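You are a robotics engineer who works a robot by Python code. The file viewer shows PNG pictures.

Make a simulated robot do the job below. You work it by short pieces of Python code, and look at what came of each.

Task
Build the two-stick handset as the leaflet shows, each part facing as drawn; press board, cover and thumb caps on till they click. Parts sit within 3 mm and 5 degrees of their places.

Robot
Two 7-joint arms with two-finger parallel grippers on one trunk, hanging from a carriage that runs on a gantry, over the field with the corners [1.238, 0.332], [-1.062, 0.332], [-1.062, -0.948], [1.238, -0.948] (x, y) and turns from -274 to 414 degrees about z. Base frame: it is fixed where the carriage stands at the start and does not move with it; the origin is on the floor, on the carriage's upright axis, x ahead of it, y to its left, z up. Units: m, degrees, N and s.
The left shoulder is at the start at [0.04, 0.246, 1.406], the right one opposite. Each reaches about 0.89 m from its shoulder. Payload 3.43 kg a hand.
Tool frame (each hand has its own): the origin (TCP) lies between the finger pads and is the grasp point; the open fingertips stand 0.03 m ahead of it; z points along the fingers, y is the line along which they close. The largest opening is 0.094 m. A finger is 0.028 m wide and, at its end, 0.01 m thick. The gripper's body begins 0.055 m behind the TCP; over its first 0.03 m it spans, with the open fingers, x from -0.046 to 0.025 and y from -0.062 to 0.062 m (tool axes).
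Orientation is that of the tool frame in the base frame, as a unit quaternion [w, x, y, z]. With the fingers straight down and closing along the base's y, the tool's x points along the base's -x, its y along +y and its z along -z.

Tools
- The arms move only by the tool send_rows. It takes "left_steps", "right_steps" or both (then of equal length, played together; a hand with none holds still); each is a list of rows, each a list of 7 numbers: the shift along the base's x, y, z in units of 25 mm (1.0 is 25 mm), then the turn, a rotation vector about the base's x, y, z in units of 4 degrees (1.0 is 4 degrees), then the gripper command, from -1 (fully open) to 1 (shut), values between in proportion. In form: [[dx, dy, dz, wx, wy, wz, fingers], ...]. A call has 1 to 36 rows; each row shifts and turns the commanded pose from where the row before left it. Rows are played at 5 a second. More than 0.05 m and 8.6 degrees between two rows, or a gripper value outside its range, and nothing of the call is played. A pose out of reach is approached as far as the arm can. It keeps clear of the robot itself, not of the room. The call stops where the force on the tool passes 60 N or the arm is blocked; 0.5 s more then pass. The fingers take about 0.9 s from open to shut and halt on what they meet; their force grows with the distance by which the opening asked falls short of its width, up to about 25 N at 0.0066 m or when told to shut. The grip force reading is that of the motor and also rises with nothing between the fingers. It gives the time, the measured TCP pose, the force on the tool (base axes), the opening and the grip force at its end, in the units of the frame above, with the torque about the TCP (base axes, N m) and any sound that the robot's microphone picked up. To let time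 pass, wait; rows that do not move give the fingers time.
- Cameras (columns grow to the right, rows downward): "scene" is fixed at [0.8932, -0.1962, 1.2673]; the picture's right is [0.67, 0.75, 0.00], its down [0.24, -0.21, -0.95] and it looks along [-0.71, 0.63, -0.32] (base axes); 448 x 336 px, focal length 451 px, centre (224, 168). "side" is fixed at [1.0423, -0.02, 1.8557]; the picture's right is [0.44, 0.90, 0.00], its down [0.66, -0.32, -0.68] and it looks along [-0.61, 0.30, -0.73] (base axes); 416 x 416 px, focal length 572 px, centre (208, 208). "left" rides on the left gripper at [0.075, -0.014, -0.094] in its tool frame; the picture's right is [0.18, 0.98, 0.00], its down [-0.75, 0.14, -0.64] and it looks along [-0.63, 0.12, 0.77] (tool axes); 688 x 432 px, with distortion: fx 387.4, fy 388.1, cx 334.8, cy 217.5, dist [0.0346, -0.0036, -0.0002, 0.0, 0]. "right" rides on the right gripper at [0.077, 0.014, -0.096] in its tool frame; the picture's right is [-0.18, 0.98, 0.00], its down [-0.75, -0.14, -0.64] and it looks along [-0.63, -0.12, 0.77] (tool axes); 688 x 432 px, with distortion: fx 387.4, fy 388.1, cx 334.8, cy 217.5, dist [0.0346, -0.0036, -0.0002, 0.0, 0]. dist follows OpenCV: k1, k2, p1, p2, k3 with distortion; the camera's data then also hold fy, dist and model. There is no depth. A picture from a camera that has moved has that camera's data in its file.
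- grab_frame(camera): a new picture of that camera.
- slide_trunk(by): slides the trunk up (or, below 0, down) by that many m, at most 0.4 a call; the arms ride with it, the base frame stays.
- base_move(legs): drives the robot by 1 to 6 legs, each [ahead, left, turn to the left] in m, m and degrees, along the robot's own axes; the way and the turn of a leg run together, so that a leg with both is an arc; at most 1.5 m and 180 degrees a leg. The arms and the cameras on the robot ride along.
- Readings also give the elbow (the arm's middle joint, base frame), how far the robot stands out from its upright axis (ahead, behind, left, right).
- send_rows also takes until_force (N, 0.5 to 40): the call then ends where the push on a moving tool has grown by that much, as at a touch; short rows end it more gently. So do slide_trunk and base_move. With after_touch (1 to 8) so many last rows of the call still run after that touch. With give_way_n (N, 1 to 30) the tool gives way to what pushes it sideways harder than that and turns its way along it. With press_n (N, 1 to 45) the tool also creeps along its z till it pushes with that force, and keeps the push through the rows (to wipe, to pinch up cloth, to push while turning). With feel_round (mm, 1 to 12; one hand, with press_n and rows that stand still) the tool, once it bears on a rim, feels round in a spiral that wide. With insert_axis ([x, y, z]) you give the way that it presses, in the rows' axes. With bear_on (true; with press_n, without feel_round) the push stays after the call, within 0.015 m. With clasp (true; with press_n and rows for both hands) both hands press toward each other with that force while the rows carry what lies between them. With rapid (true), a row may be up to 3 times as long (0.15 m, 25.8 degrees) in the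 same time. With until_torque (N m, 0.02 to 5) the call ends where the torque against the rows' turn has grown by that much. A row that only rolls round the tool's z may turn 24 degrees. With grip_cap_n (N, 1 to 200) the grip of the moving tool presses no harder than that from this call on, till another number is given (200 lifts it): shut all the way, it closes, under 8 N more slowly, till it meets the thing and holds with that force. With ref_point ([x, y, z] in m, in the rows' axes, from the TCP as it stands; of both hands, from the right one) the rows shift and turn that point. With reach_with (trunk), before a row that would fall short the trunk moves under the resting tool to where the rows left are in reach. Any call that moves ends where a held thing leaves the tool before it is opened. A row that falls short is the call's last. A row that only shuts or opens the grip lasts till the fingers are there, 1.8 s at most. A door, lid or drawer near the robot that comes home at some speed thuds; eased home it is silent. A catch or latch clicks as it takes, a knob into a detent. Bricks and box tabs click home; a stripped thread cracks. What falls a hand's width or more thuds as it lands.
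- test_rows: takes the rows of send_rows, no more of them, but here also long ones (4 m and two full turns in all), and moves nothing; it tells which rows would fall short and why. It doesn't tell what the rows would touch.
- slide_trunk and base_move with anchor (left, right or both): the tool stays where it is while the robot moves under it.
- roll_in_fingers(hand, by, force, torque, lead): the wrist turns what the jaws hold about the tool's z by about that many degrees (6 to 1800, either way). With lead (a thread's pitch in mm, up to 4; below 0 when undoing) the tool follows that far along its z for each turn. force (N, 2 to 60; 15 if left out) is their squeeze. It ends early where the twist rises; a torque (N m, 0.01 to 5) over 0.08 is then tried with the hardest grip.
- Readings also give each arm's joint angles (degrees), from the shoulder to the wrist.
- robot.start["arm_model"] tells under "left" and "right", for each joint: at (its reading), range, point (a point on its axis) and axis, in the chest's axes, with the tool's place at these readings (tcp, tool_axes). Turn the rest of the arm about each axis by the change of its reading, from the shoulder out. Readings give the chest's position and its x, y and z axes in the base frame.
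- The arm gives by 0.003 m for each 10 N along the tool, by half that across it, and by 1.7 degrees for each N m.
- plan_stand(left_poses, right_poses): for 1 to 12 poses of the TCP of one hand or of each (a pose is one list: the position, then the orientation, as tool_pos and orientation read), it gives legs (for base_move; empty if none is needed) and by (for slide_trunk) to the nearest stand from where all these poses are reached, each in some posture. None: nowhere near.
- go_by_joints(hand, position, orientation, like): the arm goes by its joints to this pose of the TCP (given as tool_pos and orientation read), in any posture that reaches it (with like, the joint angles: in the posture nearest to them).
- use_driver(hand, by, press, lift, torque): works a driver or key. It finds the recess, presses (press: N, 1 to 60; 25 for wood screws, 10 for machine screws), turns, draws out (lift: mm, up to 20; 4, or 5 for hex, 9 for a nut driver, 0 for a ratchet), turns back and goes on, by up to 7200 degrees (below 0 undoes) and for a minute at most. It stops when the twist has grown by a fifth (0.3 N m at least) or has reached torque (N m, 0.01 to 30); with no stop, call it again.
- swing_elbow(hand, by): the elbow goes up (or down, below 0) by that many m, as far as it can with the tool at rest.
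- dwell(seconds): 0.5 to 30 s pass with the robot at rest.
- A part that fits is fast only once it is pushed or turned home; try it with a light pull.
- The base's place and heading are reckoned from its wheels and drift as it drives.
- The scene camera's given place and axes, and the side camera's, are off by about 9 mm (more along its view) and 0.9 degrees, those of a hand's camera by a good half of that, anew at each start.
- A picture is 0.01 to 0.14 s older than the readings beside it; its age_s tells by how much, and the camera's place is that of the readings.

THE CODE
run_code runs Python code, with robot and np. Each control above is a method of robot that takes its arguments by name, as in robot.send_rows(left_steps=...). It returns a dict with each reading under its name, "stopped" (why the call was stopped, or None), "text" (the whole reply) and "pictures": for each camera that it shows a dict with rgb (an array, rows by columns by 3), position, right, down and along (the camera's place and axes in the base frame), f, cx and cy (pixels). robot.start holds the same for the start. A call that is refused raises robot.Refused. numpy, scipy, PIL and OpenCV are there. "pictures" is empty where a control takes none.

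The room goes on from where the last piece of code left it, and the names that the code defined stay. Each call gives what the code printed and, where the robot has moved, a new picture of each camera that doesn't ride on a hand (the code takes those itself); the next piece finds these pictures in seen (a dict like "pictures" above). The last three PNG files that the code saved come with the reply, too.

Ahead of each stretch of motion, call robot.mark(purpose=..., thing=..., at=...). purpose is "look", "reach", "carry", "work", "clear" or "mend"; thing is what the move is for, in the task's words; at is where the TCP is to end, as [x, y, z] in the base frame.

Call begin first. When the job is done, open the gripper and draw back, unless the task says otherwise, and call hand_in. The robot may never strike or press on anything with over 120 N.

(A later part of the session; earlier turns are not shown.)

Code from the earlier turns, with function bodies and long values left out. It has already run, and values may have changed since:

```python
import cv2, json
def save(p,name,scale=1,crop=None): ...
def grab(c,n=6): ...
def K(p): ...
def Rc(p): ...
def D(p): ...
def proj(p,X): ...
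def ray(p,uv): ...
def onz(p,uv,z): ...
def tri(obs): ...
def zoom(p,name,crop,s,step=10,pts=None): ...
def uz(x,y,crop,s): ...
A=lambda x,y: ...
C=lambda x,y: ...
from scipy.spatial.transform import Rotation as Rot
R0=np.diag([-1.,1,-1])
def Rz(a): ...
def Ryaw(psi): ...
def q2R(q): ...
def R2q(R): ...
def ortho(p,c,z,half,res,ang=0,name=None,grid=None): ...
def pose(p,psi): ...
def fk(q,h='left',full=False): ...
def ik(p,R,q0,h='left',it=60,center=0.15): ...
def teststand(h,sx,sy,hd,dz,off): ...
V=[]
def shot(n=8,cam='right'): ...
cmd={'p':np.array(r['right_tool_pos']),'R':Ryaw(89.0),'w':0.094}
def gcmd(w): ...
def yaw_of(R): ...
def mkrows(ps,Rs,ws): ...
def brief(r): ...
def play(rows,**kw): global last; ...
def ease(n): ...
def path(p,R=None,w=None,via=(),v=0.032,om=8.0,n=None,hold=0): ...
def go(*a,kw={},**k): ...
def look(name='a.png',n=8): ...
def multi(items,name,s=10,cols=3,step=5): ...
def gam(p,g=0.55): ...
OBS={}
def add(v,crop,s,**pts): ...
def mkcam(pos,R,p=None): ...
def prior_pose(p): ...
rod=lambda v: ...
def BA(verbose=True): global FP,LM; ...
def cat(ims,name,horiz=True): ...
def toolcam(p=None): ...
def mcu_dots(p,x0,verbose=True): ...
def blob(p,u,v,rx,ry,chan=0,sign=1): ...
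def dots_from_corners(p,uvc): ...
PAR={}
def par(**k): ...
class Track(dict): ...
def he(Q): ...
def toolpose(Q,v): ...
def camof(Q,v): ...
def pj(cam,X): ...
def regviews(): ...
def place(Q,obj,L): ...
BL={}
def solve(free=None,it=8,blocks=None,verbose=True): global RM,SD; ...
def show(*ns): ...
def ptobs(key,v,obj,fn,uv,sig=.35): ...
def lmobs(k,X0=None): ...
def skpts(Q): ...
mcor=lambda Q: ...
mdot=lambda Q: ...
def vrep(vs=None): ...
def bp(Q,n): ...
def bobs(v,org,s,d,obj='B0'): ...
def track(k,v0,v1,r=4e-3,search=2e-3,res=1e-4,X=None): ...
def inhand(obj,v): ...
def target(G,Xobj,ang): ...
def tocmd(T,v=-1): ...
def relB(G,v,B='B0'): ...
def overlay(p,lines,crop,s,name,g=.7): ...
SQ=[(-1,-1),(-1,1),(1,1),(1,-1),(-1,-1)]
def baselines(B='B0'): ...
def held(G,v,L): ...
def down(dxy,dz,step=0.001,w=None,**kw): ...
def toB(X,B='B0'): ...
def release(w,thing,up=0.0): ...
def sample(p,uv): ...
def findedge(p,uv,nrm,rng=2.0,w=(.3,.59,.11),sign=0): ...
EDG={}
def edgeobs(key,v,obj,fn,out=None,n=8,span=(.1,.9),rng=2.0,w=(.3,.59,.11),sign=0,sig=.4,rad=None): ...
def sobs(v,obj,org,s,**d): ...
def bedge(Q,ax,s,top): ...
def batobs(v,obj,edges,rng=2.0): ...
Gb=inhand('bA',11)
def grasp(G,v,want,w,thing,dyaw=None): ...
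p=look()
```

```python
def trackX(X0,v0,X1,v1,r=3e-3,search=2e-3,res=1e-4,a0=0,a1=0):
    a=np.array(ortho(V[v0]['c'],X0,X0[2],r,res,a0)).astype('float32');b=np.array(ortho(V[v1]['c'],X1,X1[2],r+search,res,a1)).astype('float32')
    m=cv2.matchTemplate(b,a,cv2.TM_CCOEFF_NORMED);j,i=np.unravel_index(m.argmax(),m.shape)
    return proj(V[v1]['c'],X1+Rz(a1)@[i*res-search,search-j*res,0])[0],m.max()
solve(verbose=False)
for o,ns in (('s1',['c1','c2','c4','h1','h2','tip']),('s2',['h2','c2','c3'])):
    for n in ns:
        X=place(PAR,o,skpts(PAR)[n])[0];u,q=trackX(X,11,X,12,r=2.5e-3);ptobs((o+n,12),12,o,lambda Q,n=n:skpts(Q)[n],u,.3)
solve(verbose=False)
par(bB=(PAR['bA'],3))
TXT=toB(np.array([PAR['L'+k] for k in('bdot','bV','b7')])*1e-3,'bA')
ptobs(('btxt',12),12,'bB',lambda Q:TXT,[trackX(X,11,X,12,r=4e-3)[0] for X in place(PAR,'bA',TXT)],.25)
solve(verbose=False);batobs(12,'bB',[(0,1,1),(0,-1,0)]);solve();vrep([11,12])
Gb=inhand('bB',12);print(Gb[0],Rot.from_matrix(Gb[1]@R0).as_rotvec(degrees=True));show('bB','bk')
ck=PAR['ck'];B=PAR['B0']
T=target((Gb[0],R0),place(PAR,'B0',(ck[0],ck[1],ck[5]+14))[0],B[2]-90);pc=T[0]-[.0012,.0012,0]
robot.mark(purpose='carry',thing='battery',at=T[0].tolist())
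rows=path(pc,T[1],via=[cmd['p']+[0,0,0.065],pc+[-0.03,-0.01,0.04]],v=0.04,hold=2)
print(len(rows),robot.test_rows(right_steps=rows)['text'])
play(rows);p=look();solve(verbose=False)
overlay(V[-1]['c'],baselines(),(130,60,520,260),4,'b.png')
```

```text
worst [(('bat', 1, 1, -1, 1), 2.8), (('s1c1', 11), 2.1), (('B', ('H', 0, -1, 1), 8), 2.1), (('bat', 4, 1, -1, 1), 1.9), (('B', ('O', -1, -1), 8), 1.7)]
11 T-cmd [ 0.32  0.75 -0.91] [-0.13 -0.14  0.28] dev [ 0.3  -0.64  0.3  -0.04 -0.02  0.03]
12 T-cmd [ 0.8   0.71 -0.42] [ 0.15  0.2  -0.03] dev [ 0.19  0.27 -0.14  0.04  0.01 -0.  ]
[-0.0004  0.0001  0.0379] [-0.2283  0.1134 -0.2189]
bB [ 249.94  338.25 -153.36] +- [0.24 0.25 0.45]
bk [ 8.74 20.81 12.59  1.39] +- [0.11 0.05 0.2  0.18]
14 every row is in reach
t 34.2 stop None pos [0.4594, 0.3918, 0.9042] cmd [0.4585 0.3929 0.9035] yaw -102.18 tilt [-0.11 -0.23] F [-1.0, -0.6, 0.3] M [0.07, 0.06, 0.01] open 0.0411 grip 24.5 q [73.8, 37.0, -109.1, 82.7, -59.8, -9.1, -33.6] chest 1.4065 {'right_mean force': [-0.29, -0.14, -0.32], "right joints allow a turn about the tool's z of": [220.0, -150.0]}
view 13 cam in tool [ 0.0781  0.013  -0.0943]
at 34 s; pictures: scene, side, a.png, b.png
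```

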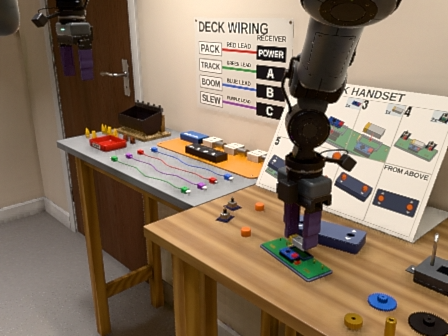

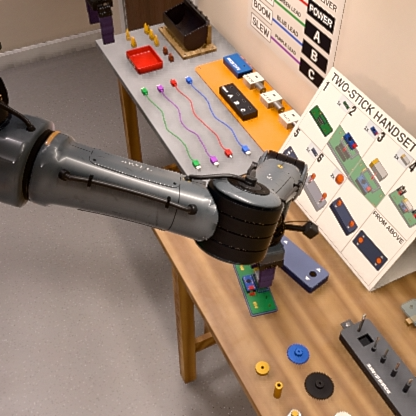

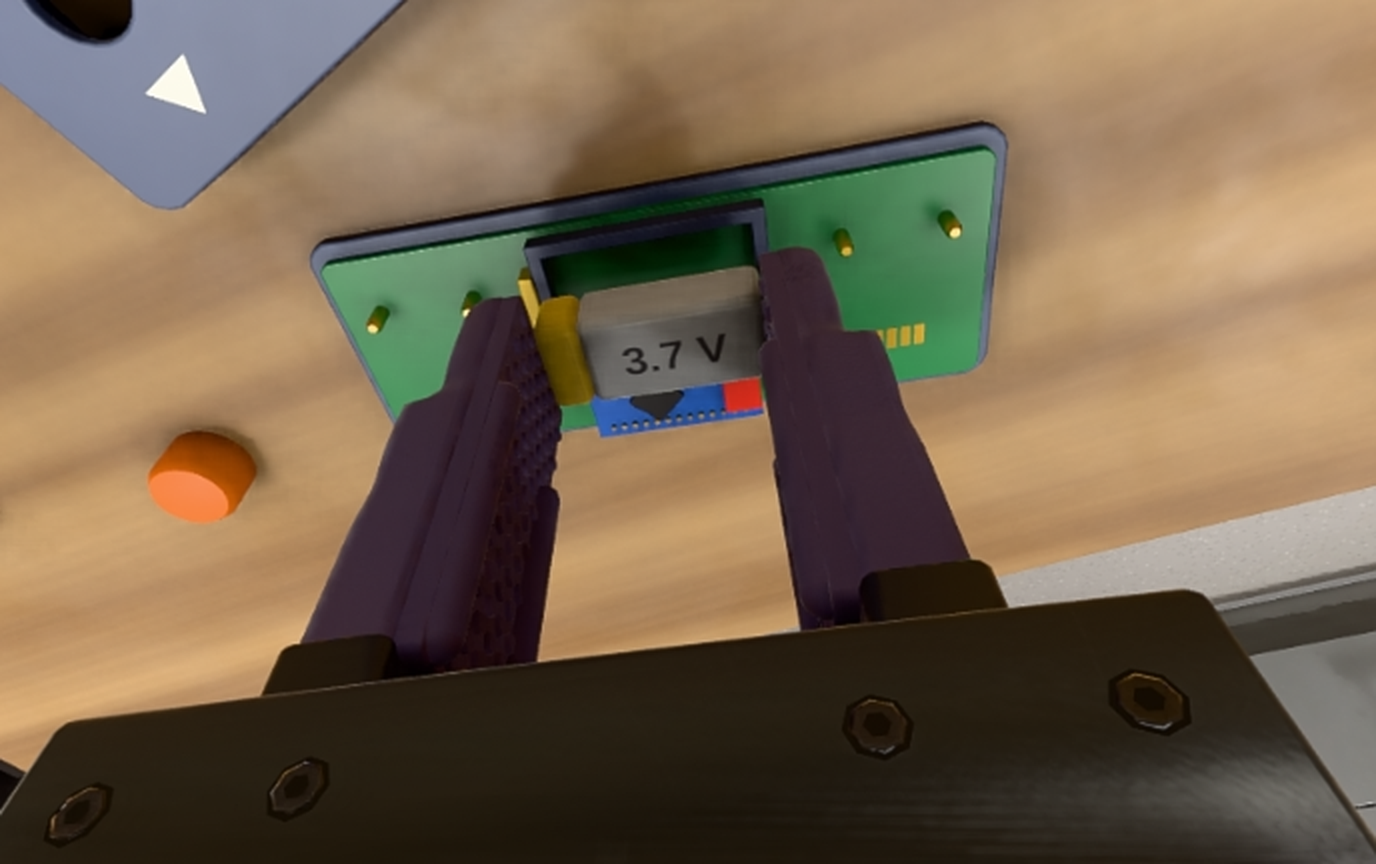

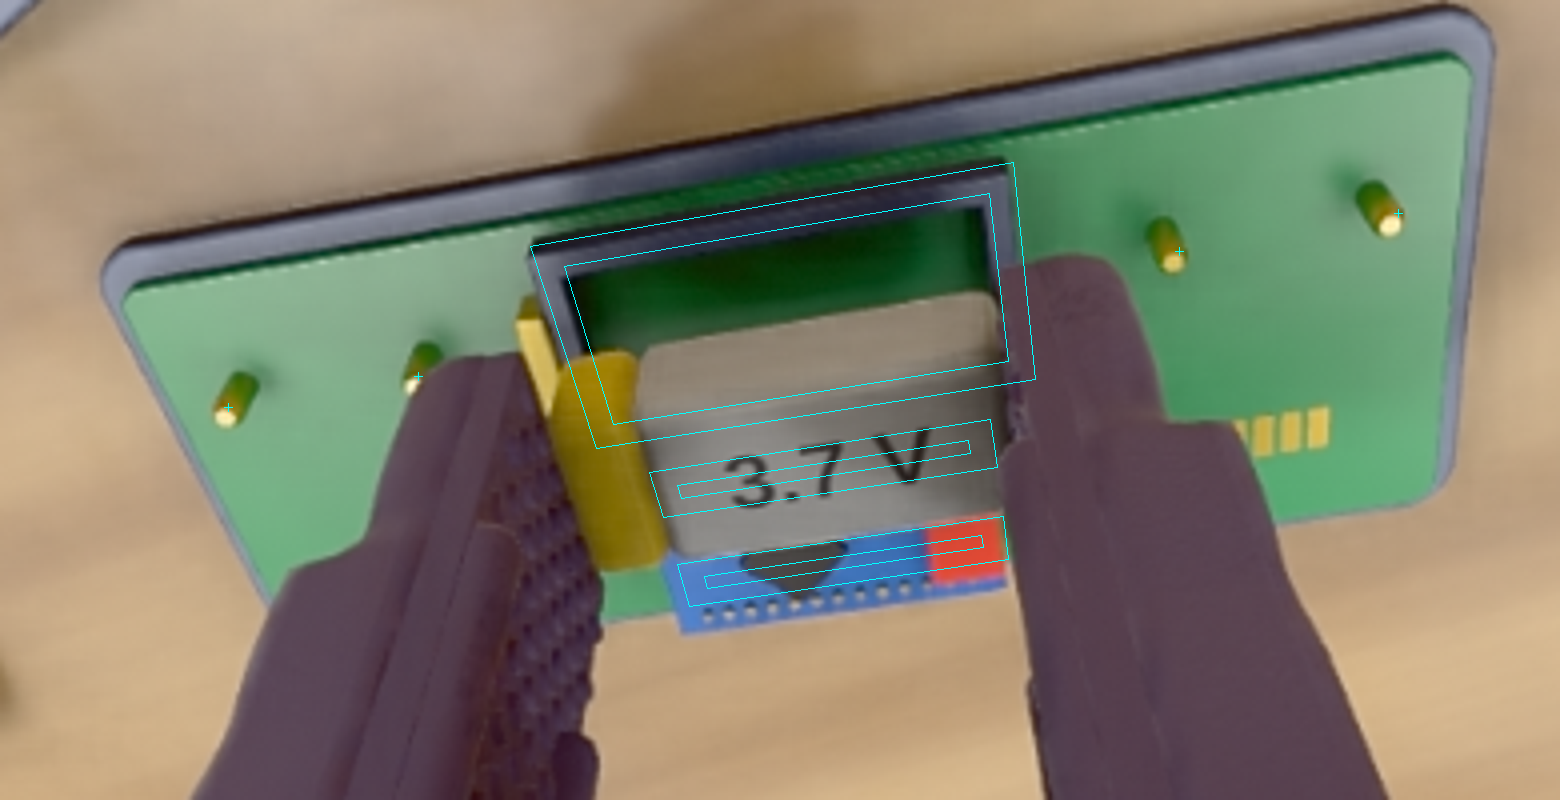

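```python
multi([(gam(V[13],.55),(250,88,400,160)),(gam(V[13],.7),(145,108,295,180))],'a.png',10,1,10)
zoom(gam(V[13],.7),'b.png',(400,50,515,200),8,10)
```

```text
at 34 s; pictures: a.png, b.png
```

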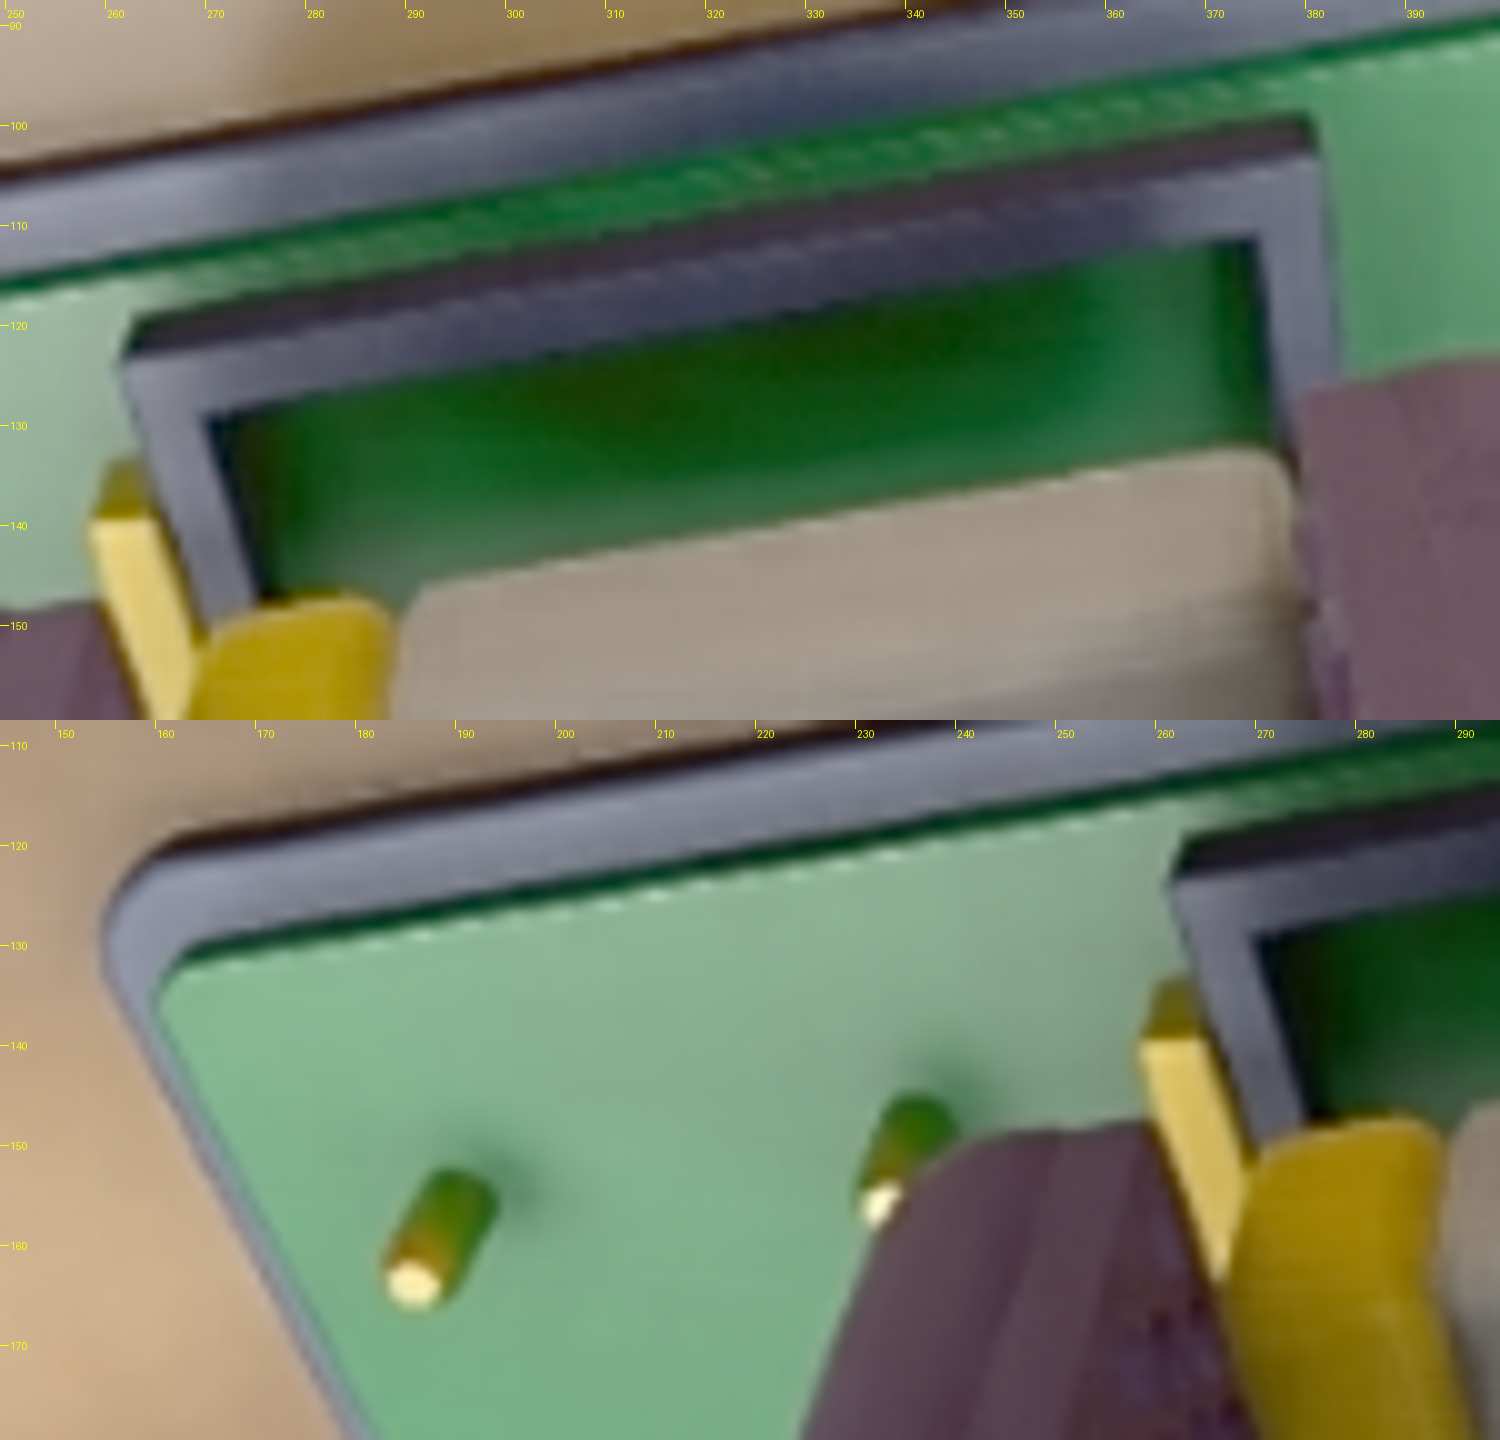

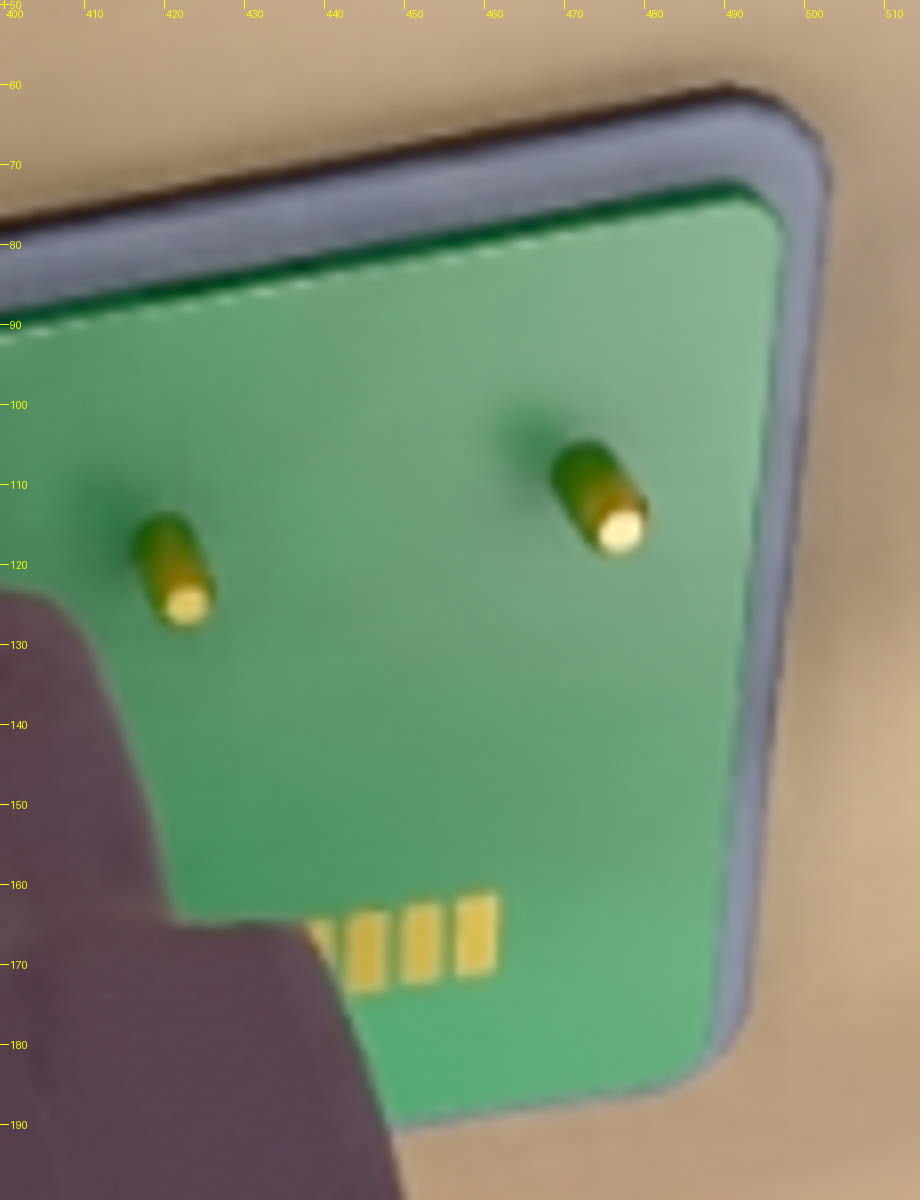

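```python
par(B1=(PAR['B0'],[1,1,.5]))
bobs(13,(250,88),10,{('O',-1,1):(116,364),('o',-1,1):(134,319),('O',1,1):(1320,151),('o',1,1):(1312,112),('I',-1,1):(200,419),('I',1,1):(1257,235)},'B1')
bobs(13,(145,36),10,{('P',1):(413,1283)},'B1')
bobs(13,(400,50),8,{('P',3):(187,605),('P',4):(620,530),('D',2):(366,951)},'B1')
solve();show('B0','B1','ck','pk','he');vrep([13])
Gb=inhand('bB',12);print(relB(Gb,13,'B1'))
def slip(v0,v1,crop):
    x0,y0,x1,y1=crop
    a=cv2.cvtColor(V[v0]['rgbf'][y0:y1,x0:x1].copy(),cv2.COLOR_RGB2GRAY);b=cv2.cvtColor(V[v1]['rgbf'][y0:y1,x0:x1].copy(),cv2.COLOR_RGB2GRAY)
    f=lambda a:np.log(a+5)-cv2.GaussianBlur(np.log(a+5),(0,0),3)
    return cv2.findTransformECC(f(a),f(b),np.eye(2,3,dtype='float32'),cv2.MOTION_TRANSLATION,(3,100,1e-6),None,1)[1][:,2]
print(slip(12,13,(305,163,368,190)))
bb=lambda z:[(sx*8.75,sy*20.9,z) for sx,sy in SQ]
X=held(Gb,13,bb(0));X2=X.copy();X2[:,2]=(PAR['zt']+PAR['ck'][5])*1e-3
overlay(V[13]['c'],baselines('B1')[4:]+[(X,'yellow'),(X2,'red')],(240,85,435,215),8,'b.png')
```

```text
worst [(('bat', 1, 1, -1, 1), 2.8), (('s1c1', 11), 2.1), (('B', ('H', 0, -1, 1), 8), 2.1), (('bat', 4, 1, -1, 1), 1.9), (('s1b4', 11), 1.7)]
B0 [456.98 381.57 -12.26] +- [0.39 0.3  0.09]
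B1 [456.34 380.93 -12.24] +- [0.52 0.55 0.12]
ck [ 0.09 12.45 24.26 12.1   2.69 11.45] +- [0.07 0.09 0.07 0.04 0.04 0.35]
pk [ 49.94  10.49  13.49  13.56 -13.54] +- [0.12 0.04 0.08 0.36 0.17]
he [-0.52  2.24  2.44 -0.44  0.54 -0.18] +- [0.23 0.15 0.41 0.05 0.06 0.07]
13 T-cmd [ 0.7  -0.21 -0.26] [-0.2   0.11  0.21] dev [ 0.23  0.22 -0.11 -0.01 -0.01 -0.  ]
(array([ 0.3577, 11.6088, 25.1965]), array([  0.0487,  -0.2161, -89.6121]))
[0.0258 0.0165]
at 34 s; pictures: b.png
```

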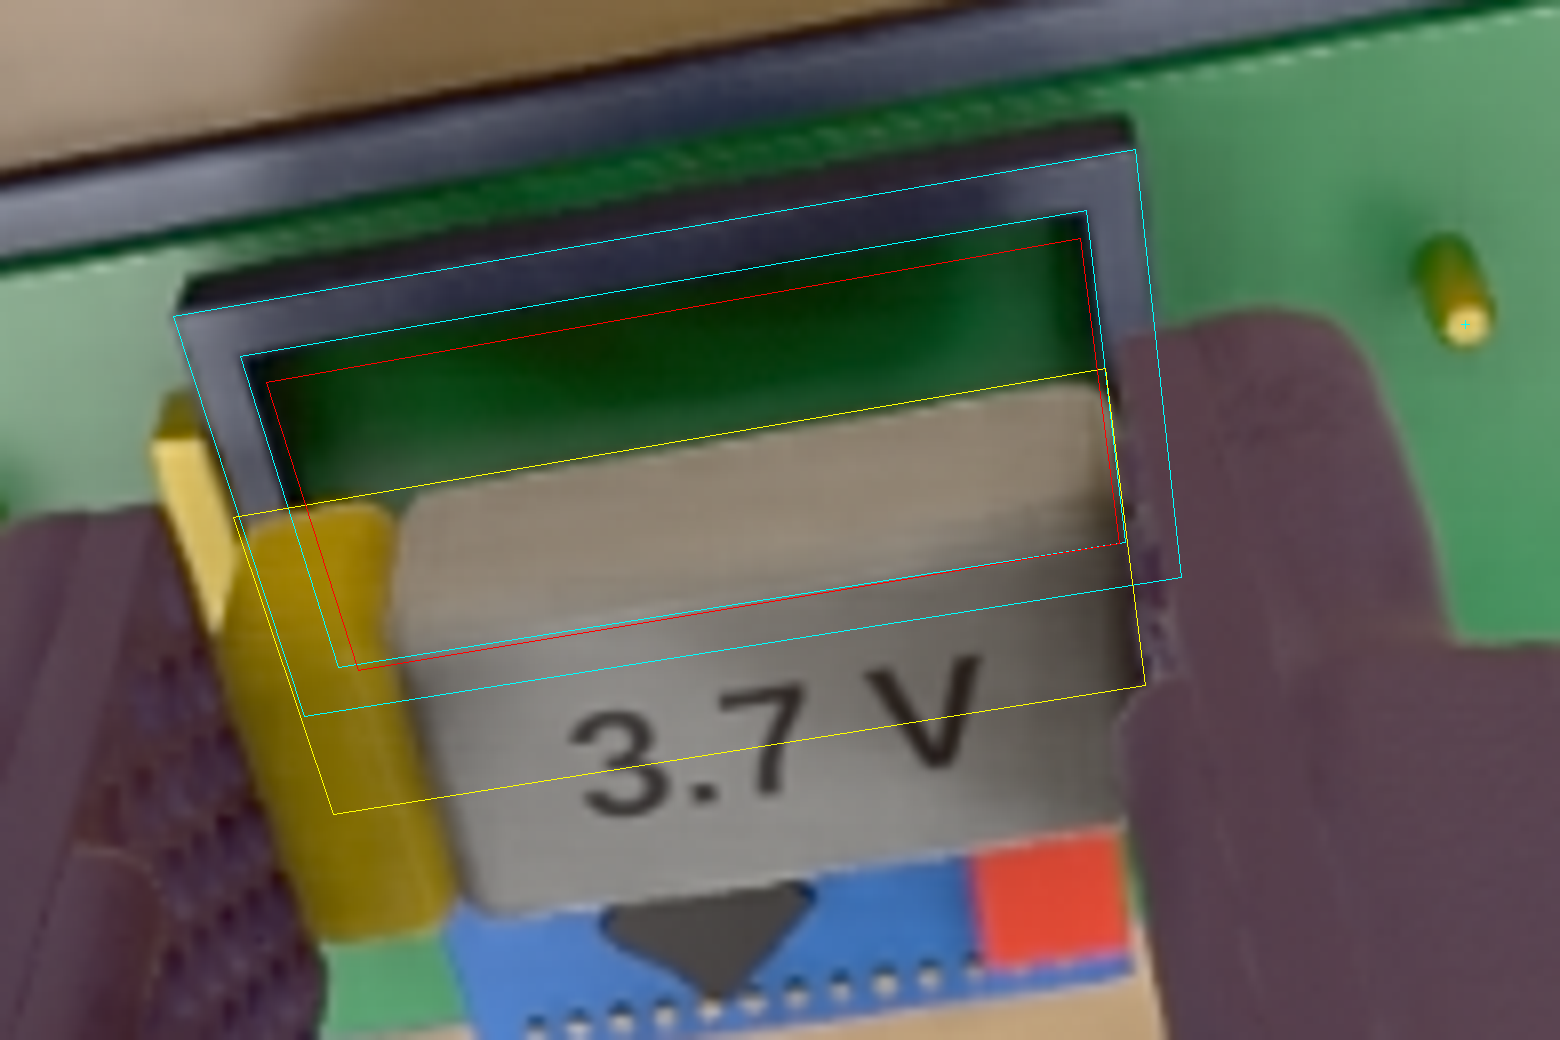

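```python
def lower(duv,dyaw,steps,B,**kw):
    d=Rz(PAR[B][2])@np.r_[duv,0]*1e-3;g=gcmd(cmd['w'])
    rows=[[0,0,-s/25,0,0,0,g] for s in steps]; rows[0][0]=float(d[0]/.025);rows[0][1]=float(d[1]/.025);rows[0][5]=dyaw/4
    r=play(rows,**kw)
    if r['stopped']: cmd['p'][2]=r['right_tool_pos'][2]
    return r
robot.mark(purpose='carry',thing='battery',at=[0.459,0.3935,0.885])
r=lower((-.27,.84),-.3,[2,4,4,2.5,1.5,1.5,1.2,1,1,1,1],'B1',until_force=3);p=look()
zoom(gam(p,.7),'b.png',(230,100,420,235),7,10)
```

```text
t 36.9 stop stopped in row 11 (right hand): the force on the tool changed by as much as was asked; the commanded pose now lies on the row's line, as far along as the tool got pos [0.4593, 0.3943, 0.8851] cmd [0.4584 0.3938 0.8828] yaw -102.66 tilt [-0.11 -0.23] F [-1.1, -0.4, 1.1] M [0.01, 0.05, -0.01] open 0.0411 grip 25.1 q [72.0, 35.7, -109.4, 79.6, -58.0, -9.0, -34.6] chest 1.4065 {"right joints allow a turn about the tool's z of": [230.0, -150.0], 'stopped in row 11 (right hand)': "the force on the tool changed by as much as was asked; the commanded pose now lies on the row's line, as far along as the tool got"}
view 14 cam in tool [ 0.0774  0.0135 -0.0956]
at 37 s; pictures: scene, side, a.png, b.png
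```

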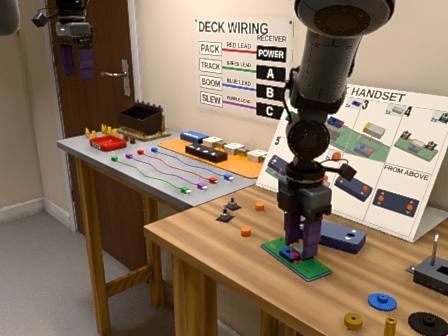

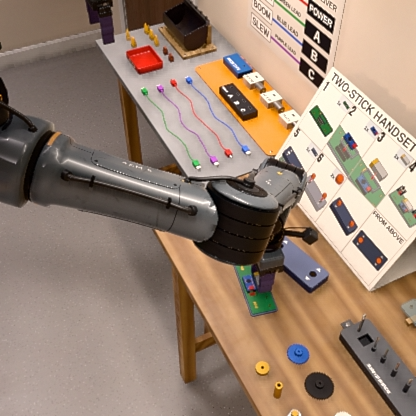

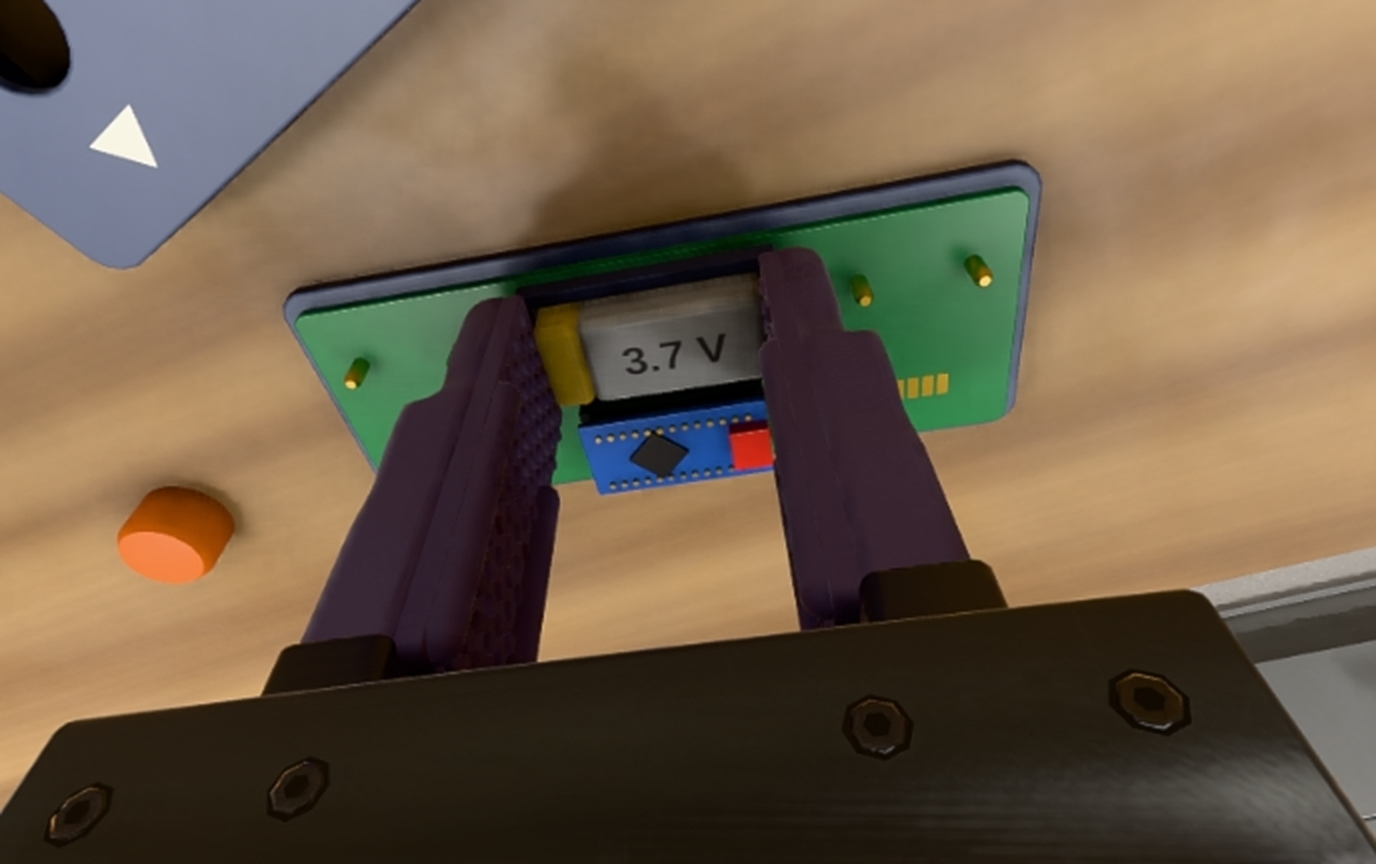

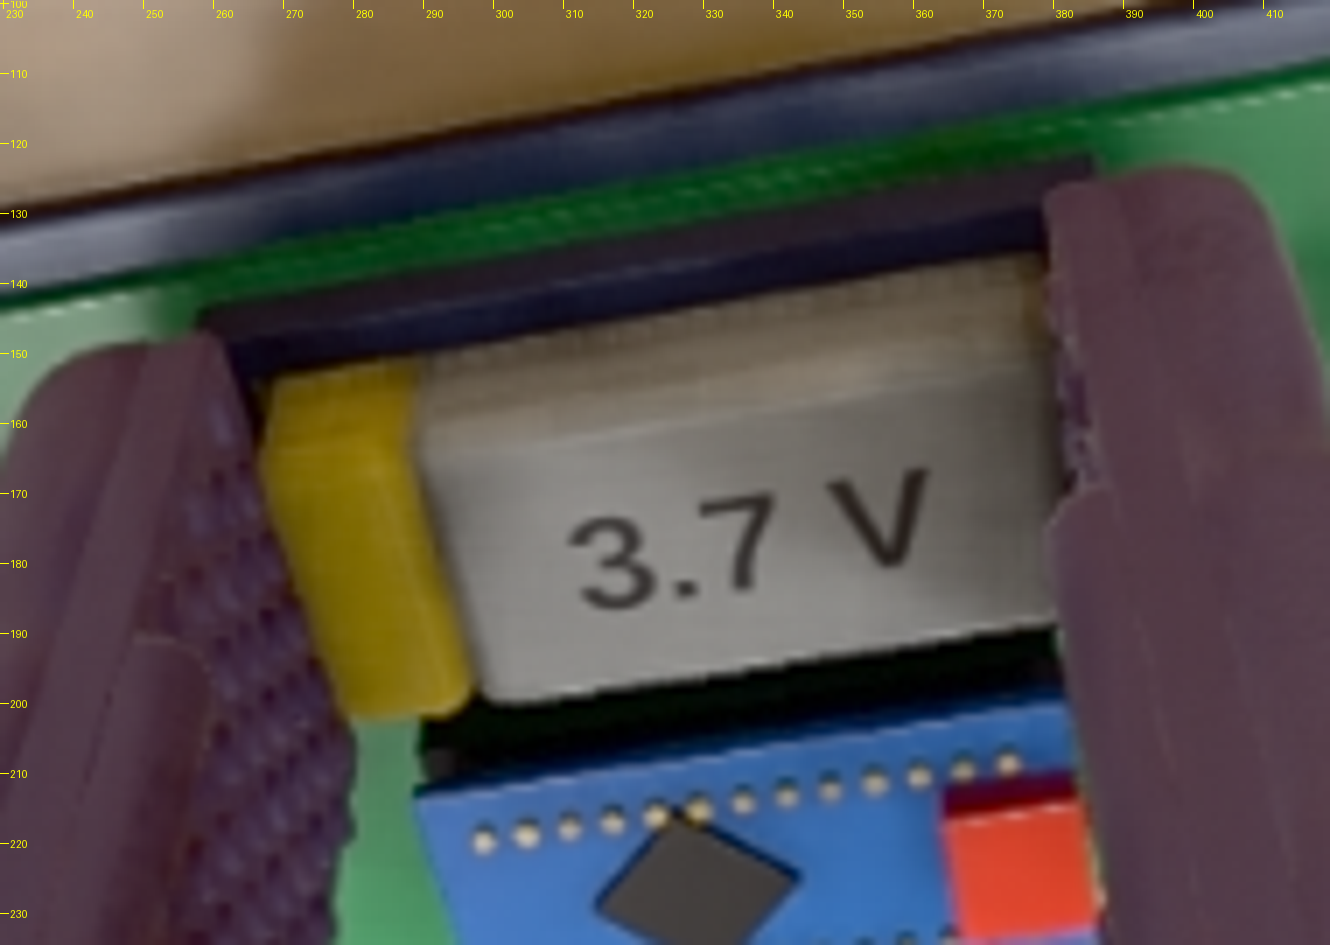

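```python
solve(verbose=False)
def pinobs(v,B,ids,ref=13,refB='B1',search=2e-3):
    out=[]
    for i in ids:
        X=place(PAR,B,bp(PAR,('P',i)))[0]; u=proj(V[v]['c'],X)[0]
        ch=cv2.GaussianBlur(V[v]['rgbf'][...,0],(0,0),1.5);x0,y0=int(u[0])-6,int(u[1])-6;sub=ch[y0:y0+14,x0:x0+14];j,k=np.unravel_index(sub.argmax(),sub.shape)
        m=blob(V[v],x0+k,y0+j,4.2,4.2,None);ptobs(('B',('P',i),v),v,B,lambda Q,i=i:bp(Q,('P',i)),m,.25);out.append((m-u).round(1))
    return out
print(pinobs(14,'B1',(1,3,4)));solve();print(relB(inhand('bB',12),14,'B1'))
release(0.050,'battery')
s=PAR['s1'];R=Ryaw(s[2]);tgt=np.r_[s[:2]*1e-3,0.912]-R@[0.003,0,0]
robot.mark(purpose='reach',thing='first stick',at=tgt.tolist())
rows=path(tgt-[.0008,.0008,0],R,0.034,via=[cmd['p']+[0,0,0.08],tgt+[0.03,0,0.04]],v=0.04,hold=2)
t=robot.test_rows(right_steps=rows)['text'];print(len(rows),t,np.sum(rows,0)[5]*4)
if t.startswith('every'):
    play(rows);p=look();solve(verbose=False);zoom(gam(p,.7),'b.png',(250,60,410,200),8,10)
```

```text
[array([-1.6, -1.8]), array([-1.2, -1. ]), array([-1.2, -0.9])]
worst [(('bat', 1, 1, -1, 1), 2.8), (('s1c1', 11), 2.1), (('B', ('H', 0, -1, 1), 8), 2.1), (('bat', 4, 1, -1, 1), 1.9), (('s1b4', 11), 1.7)]
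(array([ 0.115 , 12.8815,  7.0109]), array([  0.0504,  -0.2139, -90.0242]))
t 37.4 stop None pos [0.4593, 0.3944, 0.885] cmd [0.4584 0.3938 0.8851] yaw -102.66 tilt [-0.11 -0.23] F [0.2, -0.4, -0.1] M [-0.04, 0.01, 0.0] open 0.0498 grip 0.1 q [72.0, 35.7, -109.4, 79.6, -58.0, -9.0, -34.6] chest 1.4065 {'right_mean force': [0.08, -0.08, 0.53], "right joints allow a turn about the tool's z of": [230.0, -150.0]}
29 every row is in reach -149.4621983348816
t 43.3 stop None pos [0.2427, 0.4076, 0.9126] cmd [0.2418 0.4065 0.912 ] yaw 107.82 tilt [ 0. -0.] F [-0.4, 0.2, 0.0] M [0.0, 0.01, -0.03] open 0.0338 grip 0.0 q [62.8, 8.1, -87.9, 62.8, -75.3, -22.9, 122.2] chest 1.4064 {'right_mean force': [-0.22, -0.25, -0.34], "right joints allow a turn about the tool's z of": [60.0, -330.0]}
view 15 cam in tool [ 0.0758  0.0156 -0.0935]
at 43 s; pictures: scene, side, a.png, b.png
```

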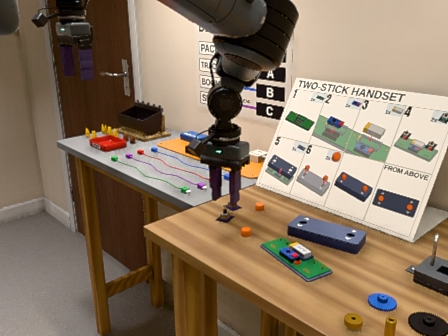

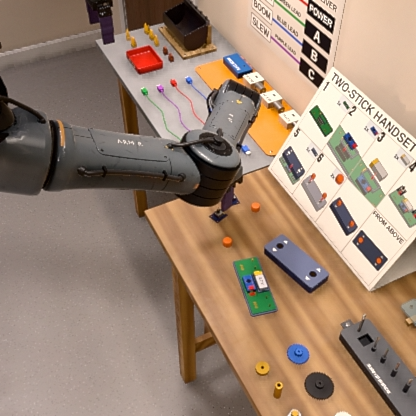

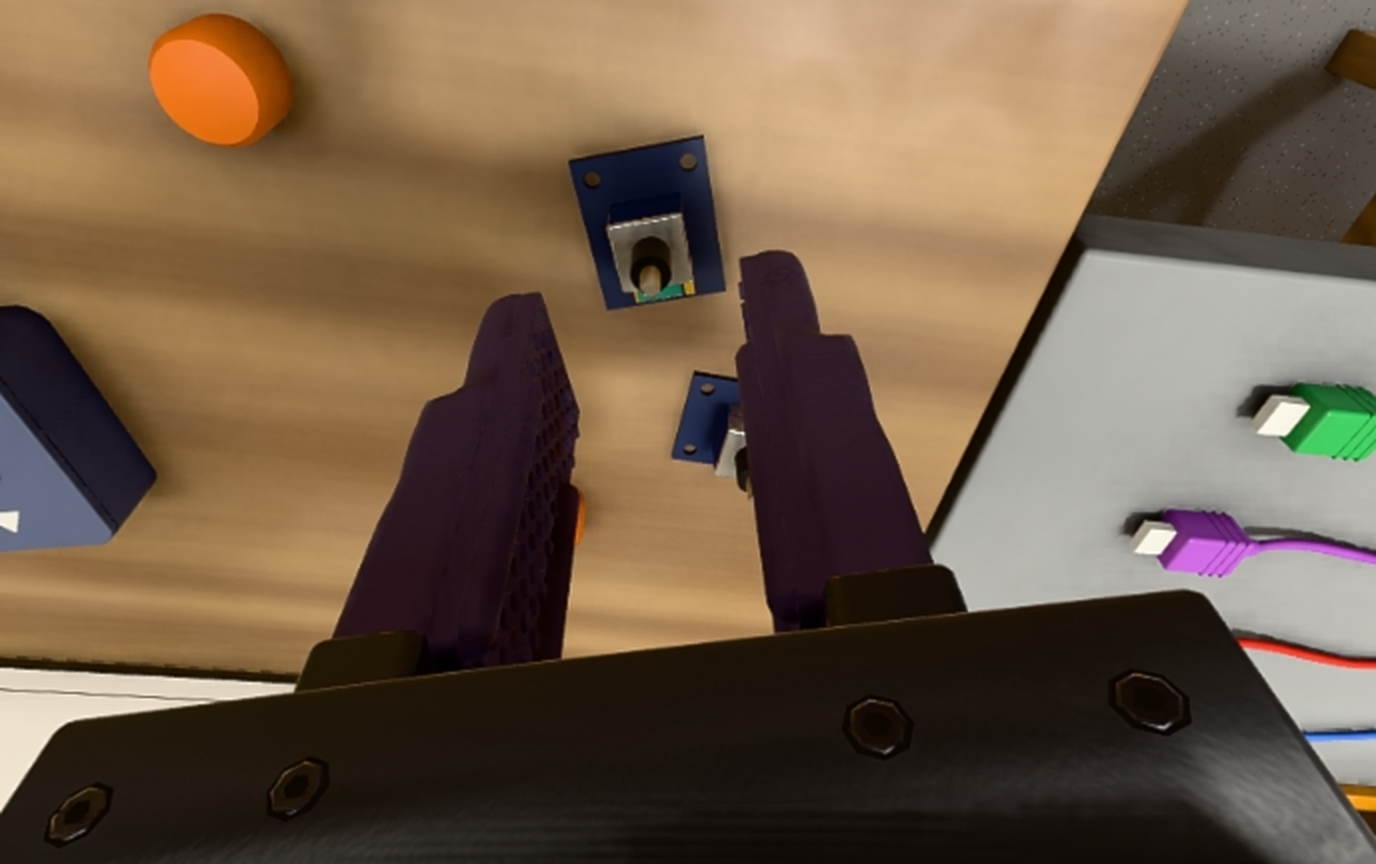

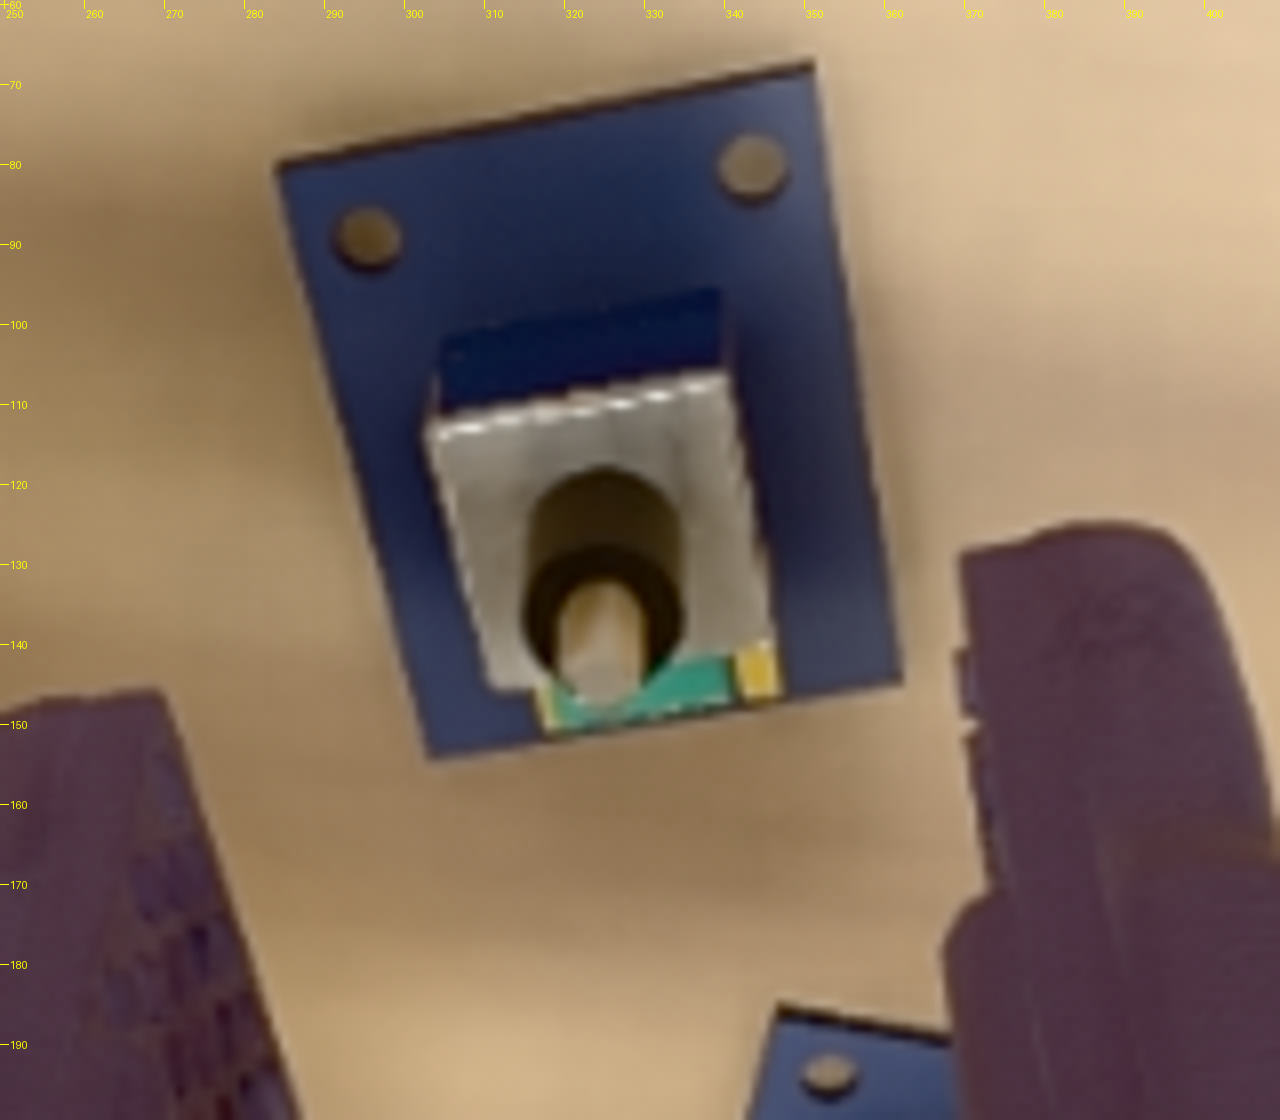

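```python
sobs(15,'s1',(250,60),8,c1=(274,175),c2=(816,73),c3=(905,684),c4=(427,762),h1=(367,239),h2=(753,169),tip=(601,678))
sobs(15,'s2',(250,60),8,c2=(775,1017),h2=(829,1076))
solve();vrep([15]);Gs=inhand('s1',15);print(Gs[0],Rot.from_matrix(Gs[1]@R0).as_rotvec(degrees=True))
grasp(Gs,15,(0.003,0,0.0371),0.028,'first stick');p=look()
zoom(gam(p,.6),'b.png',(250,105,410,235),8,10)
```

```text
worst [(('bat', 1, 1, -1, 1), 2.8), (('B', ('H', 0, -1, 1), 8), 2.0), (('s1c1', 11), 1.9), (('bat', 4, 1, -1, 1), 1.9), (('s1tip', 15), 1.8)]
15 T-cmd [0.43 1.2  0.23] [-0.01 -0.06 -0.07] dev [ 0.23 -0.28  0.78 -0.01  0.    0.05]
[ 0.0034 -0.0001  0.0721] [-0.0519 -0.029   0.0093]
t 45.2 stop None pos [0.2425, 0.4069, 0.8777] cmd [0.2421 0.4061 0.877 ] yaw 107.82 tilt [ 0. -0.] F [0.4, 0.2, -0.5] M [0.0, 0.0, -0.04] open 0.0148 grip 25.1 q [60.3, 6.1, -89.6, 56.7, -70.5, -22.8, 117.6] chest 1.4064 {'right_mean force': [-0.27, -0.03, 0.06], "right joints allow a turn about the tool's z of": [180.0, -320.0]}
view 16 cam in tool [ 0.0767  0.0143 -0.0944]
at 45 s; pictures: scene, side, a.png, b.png
```

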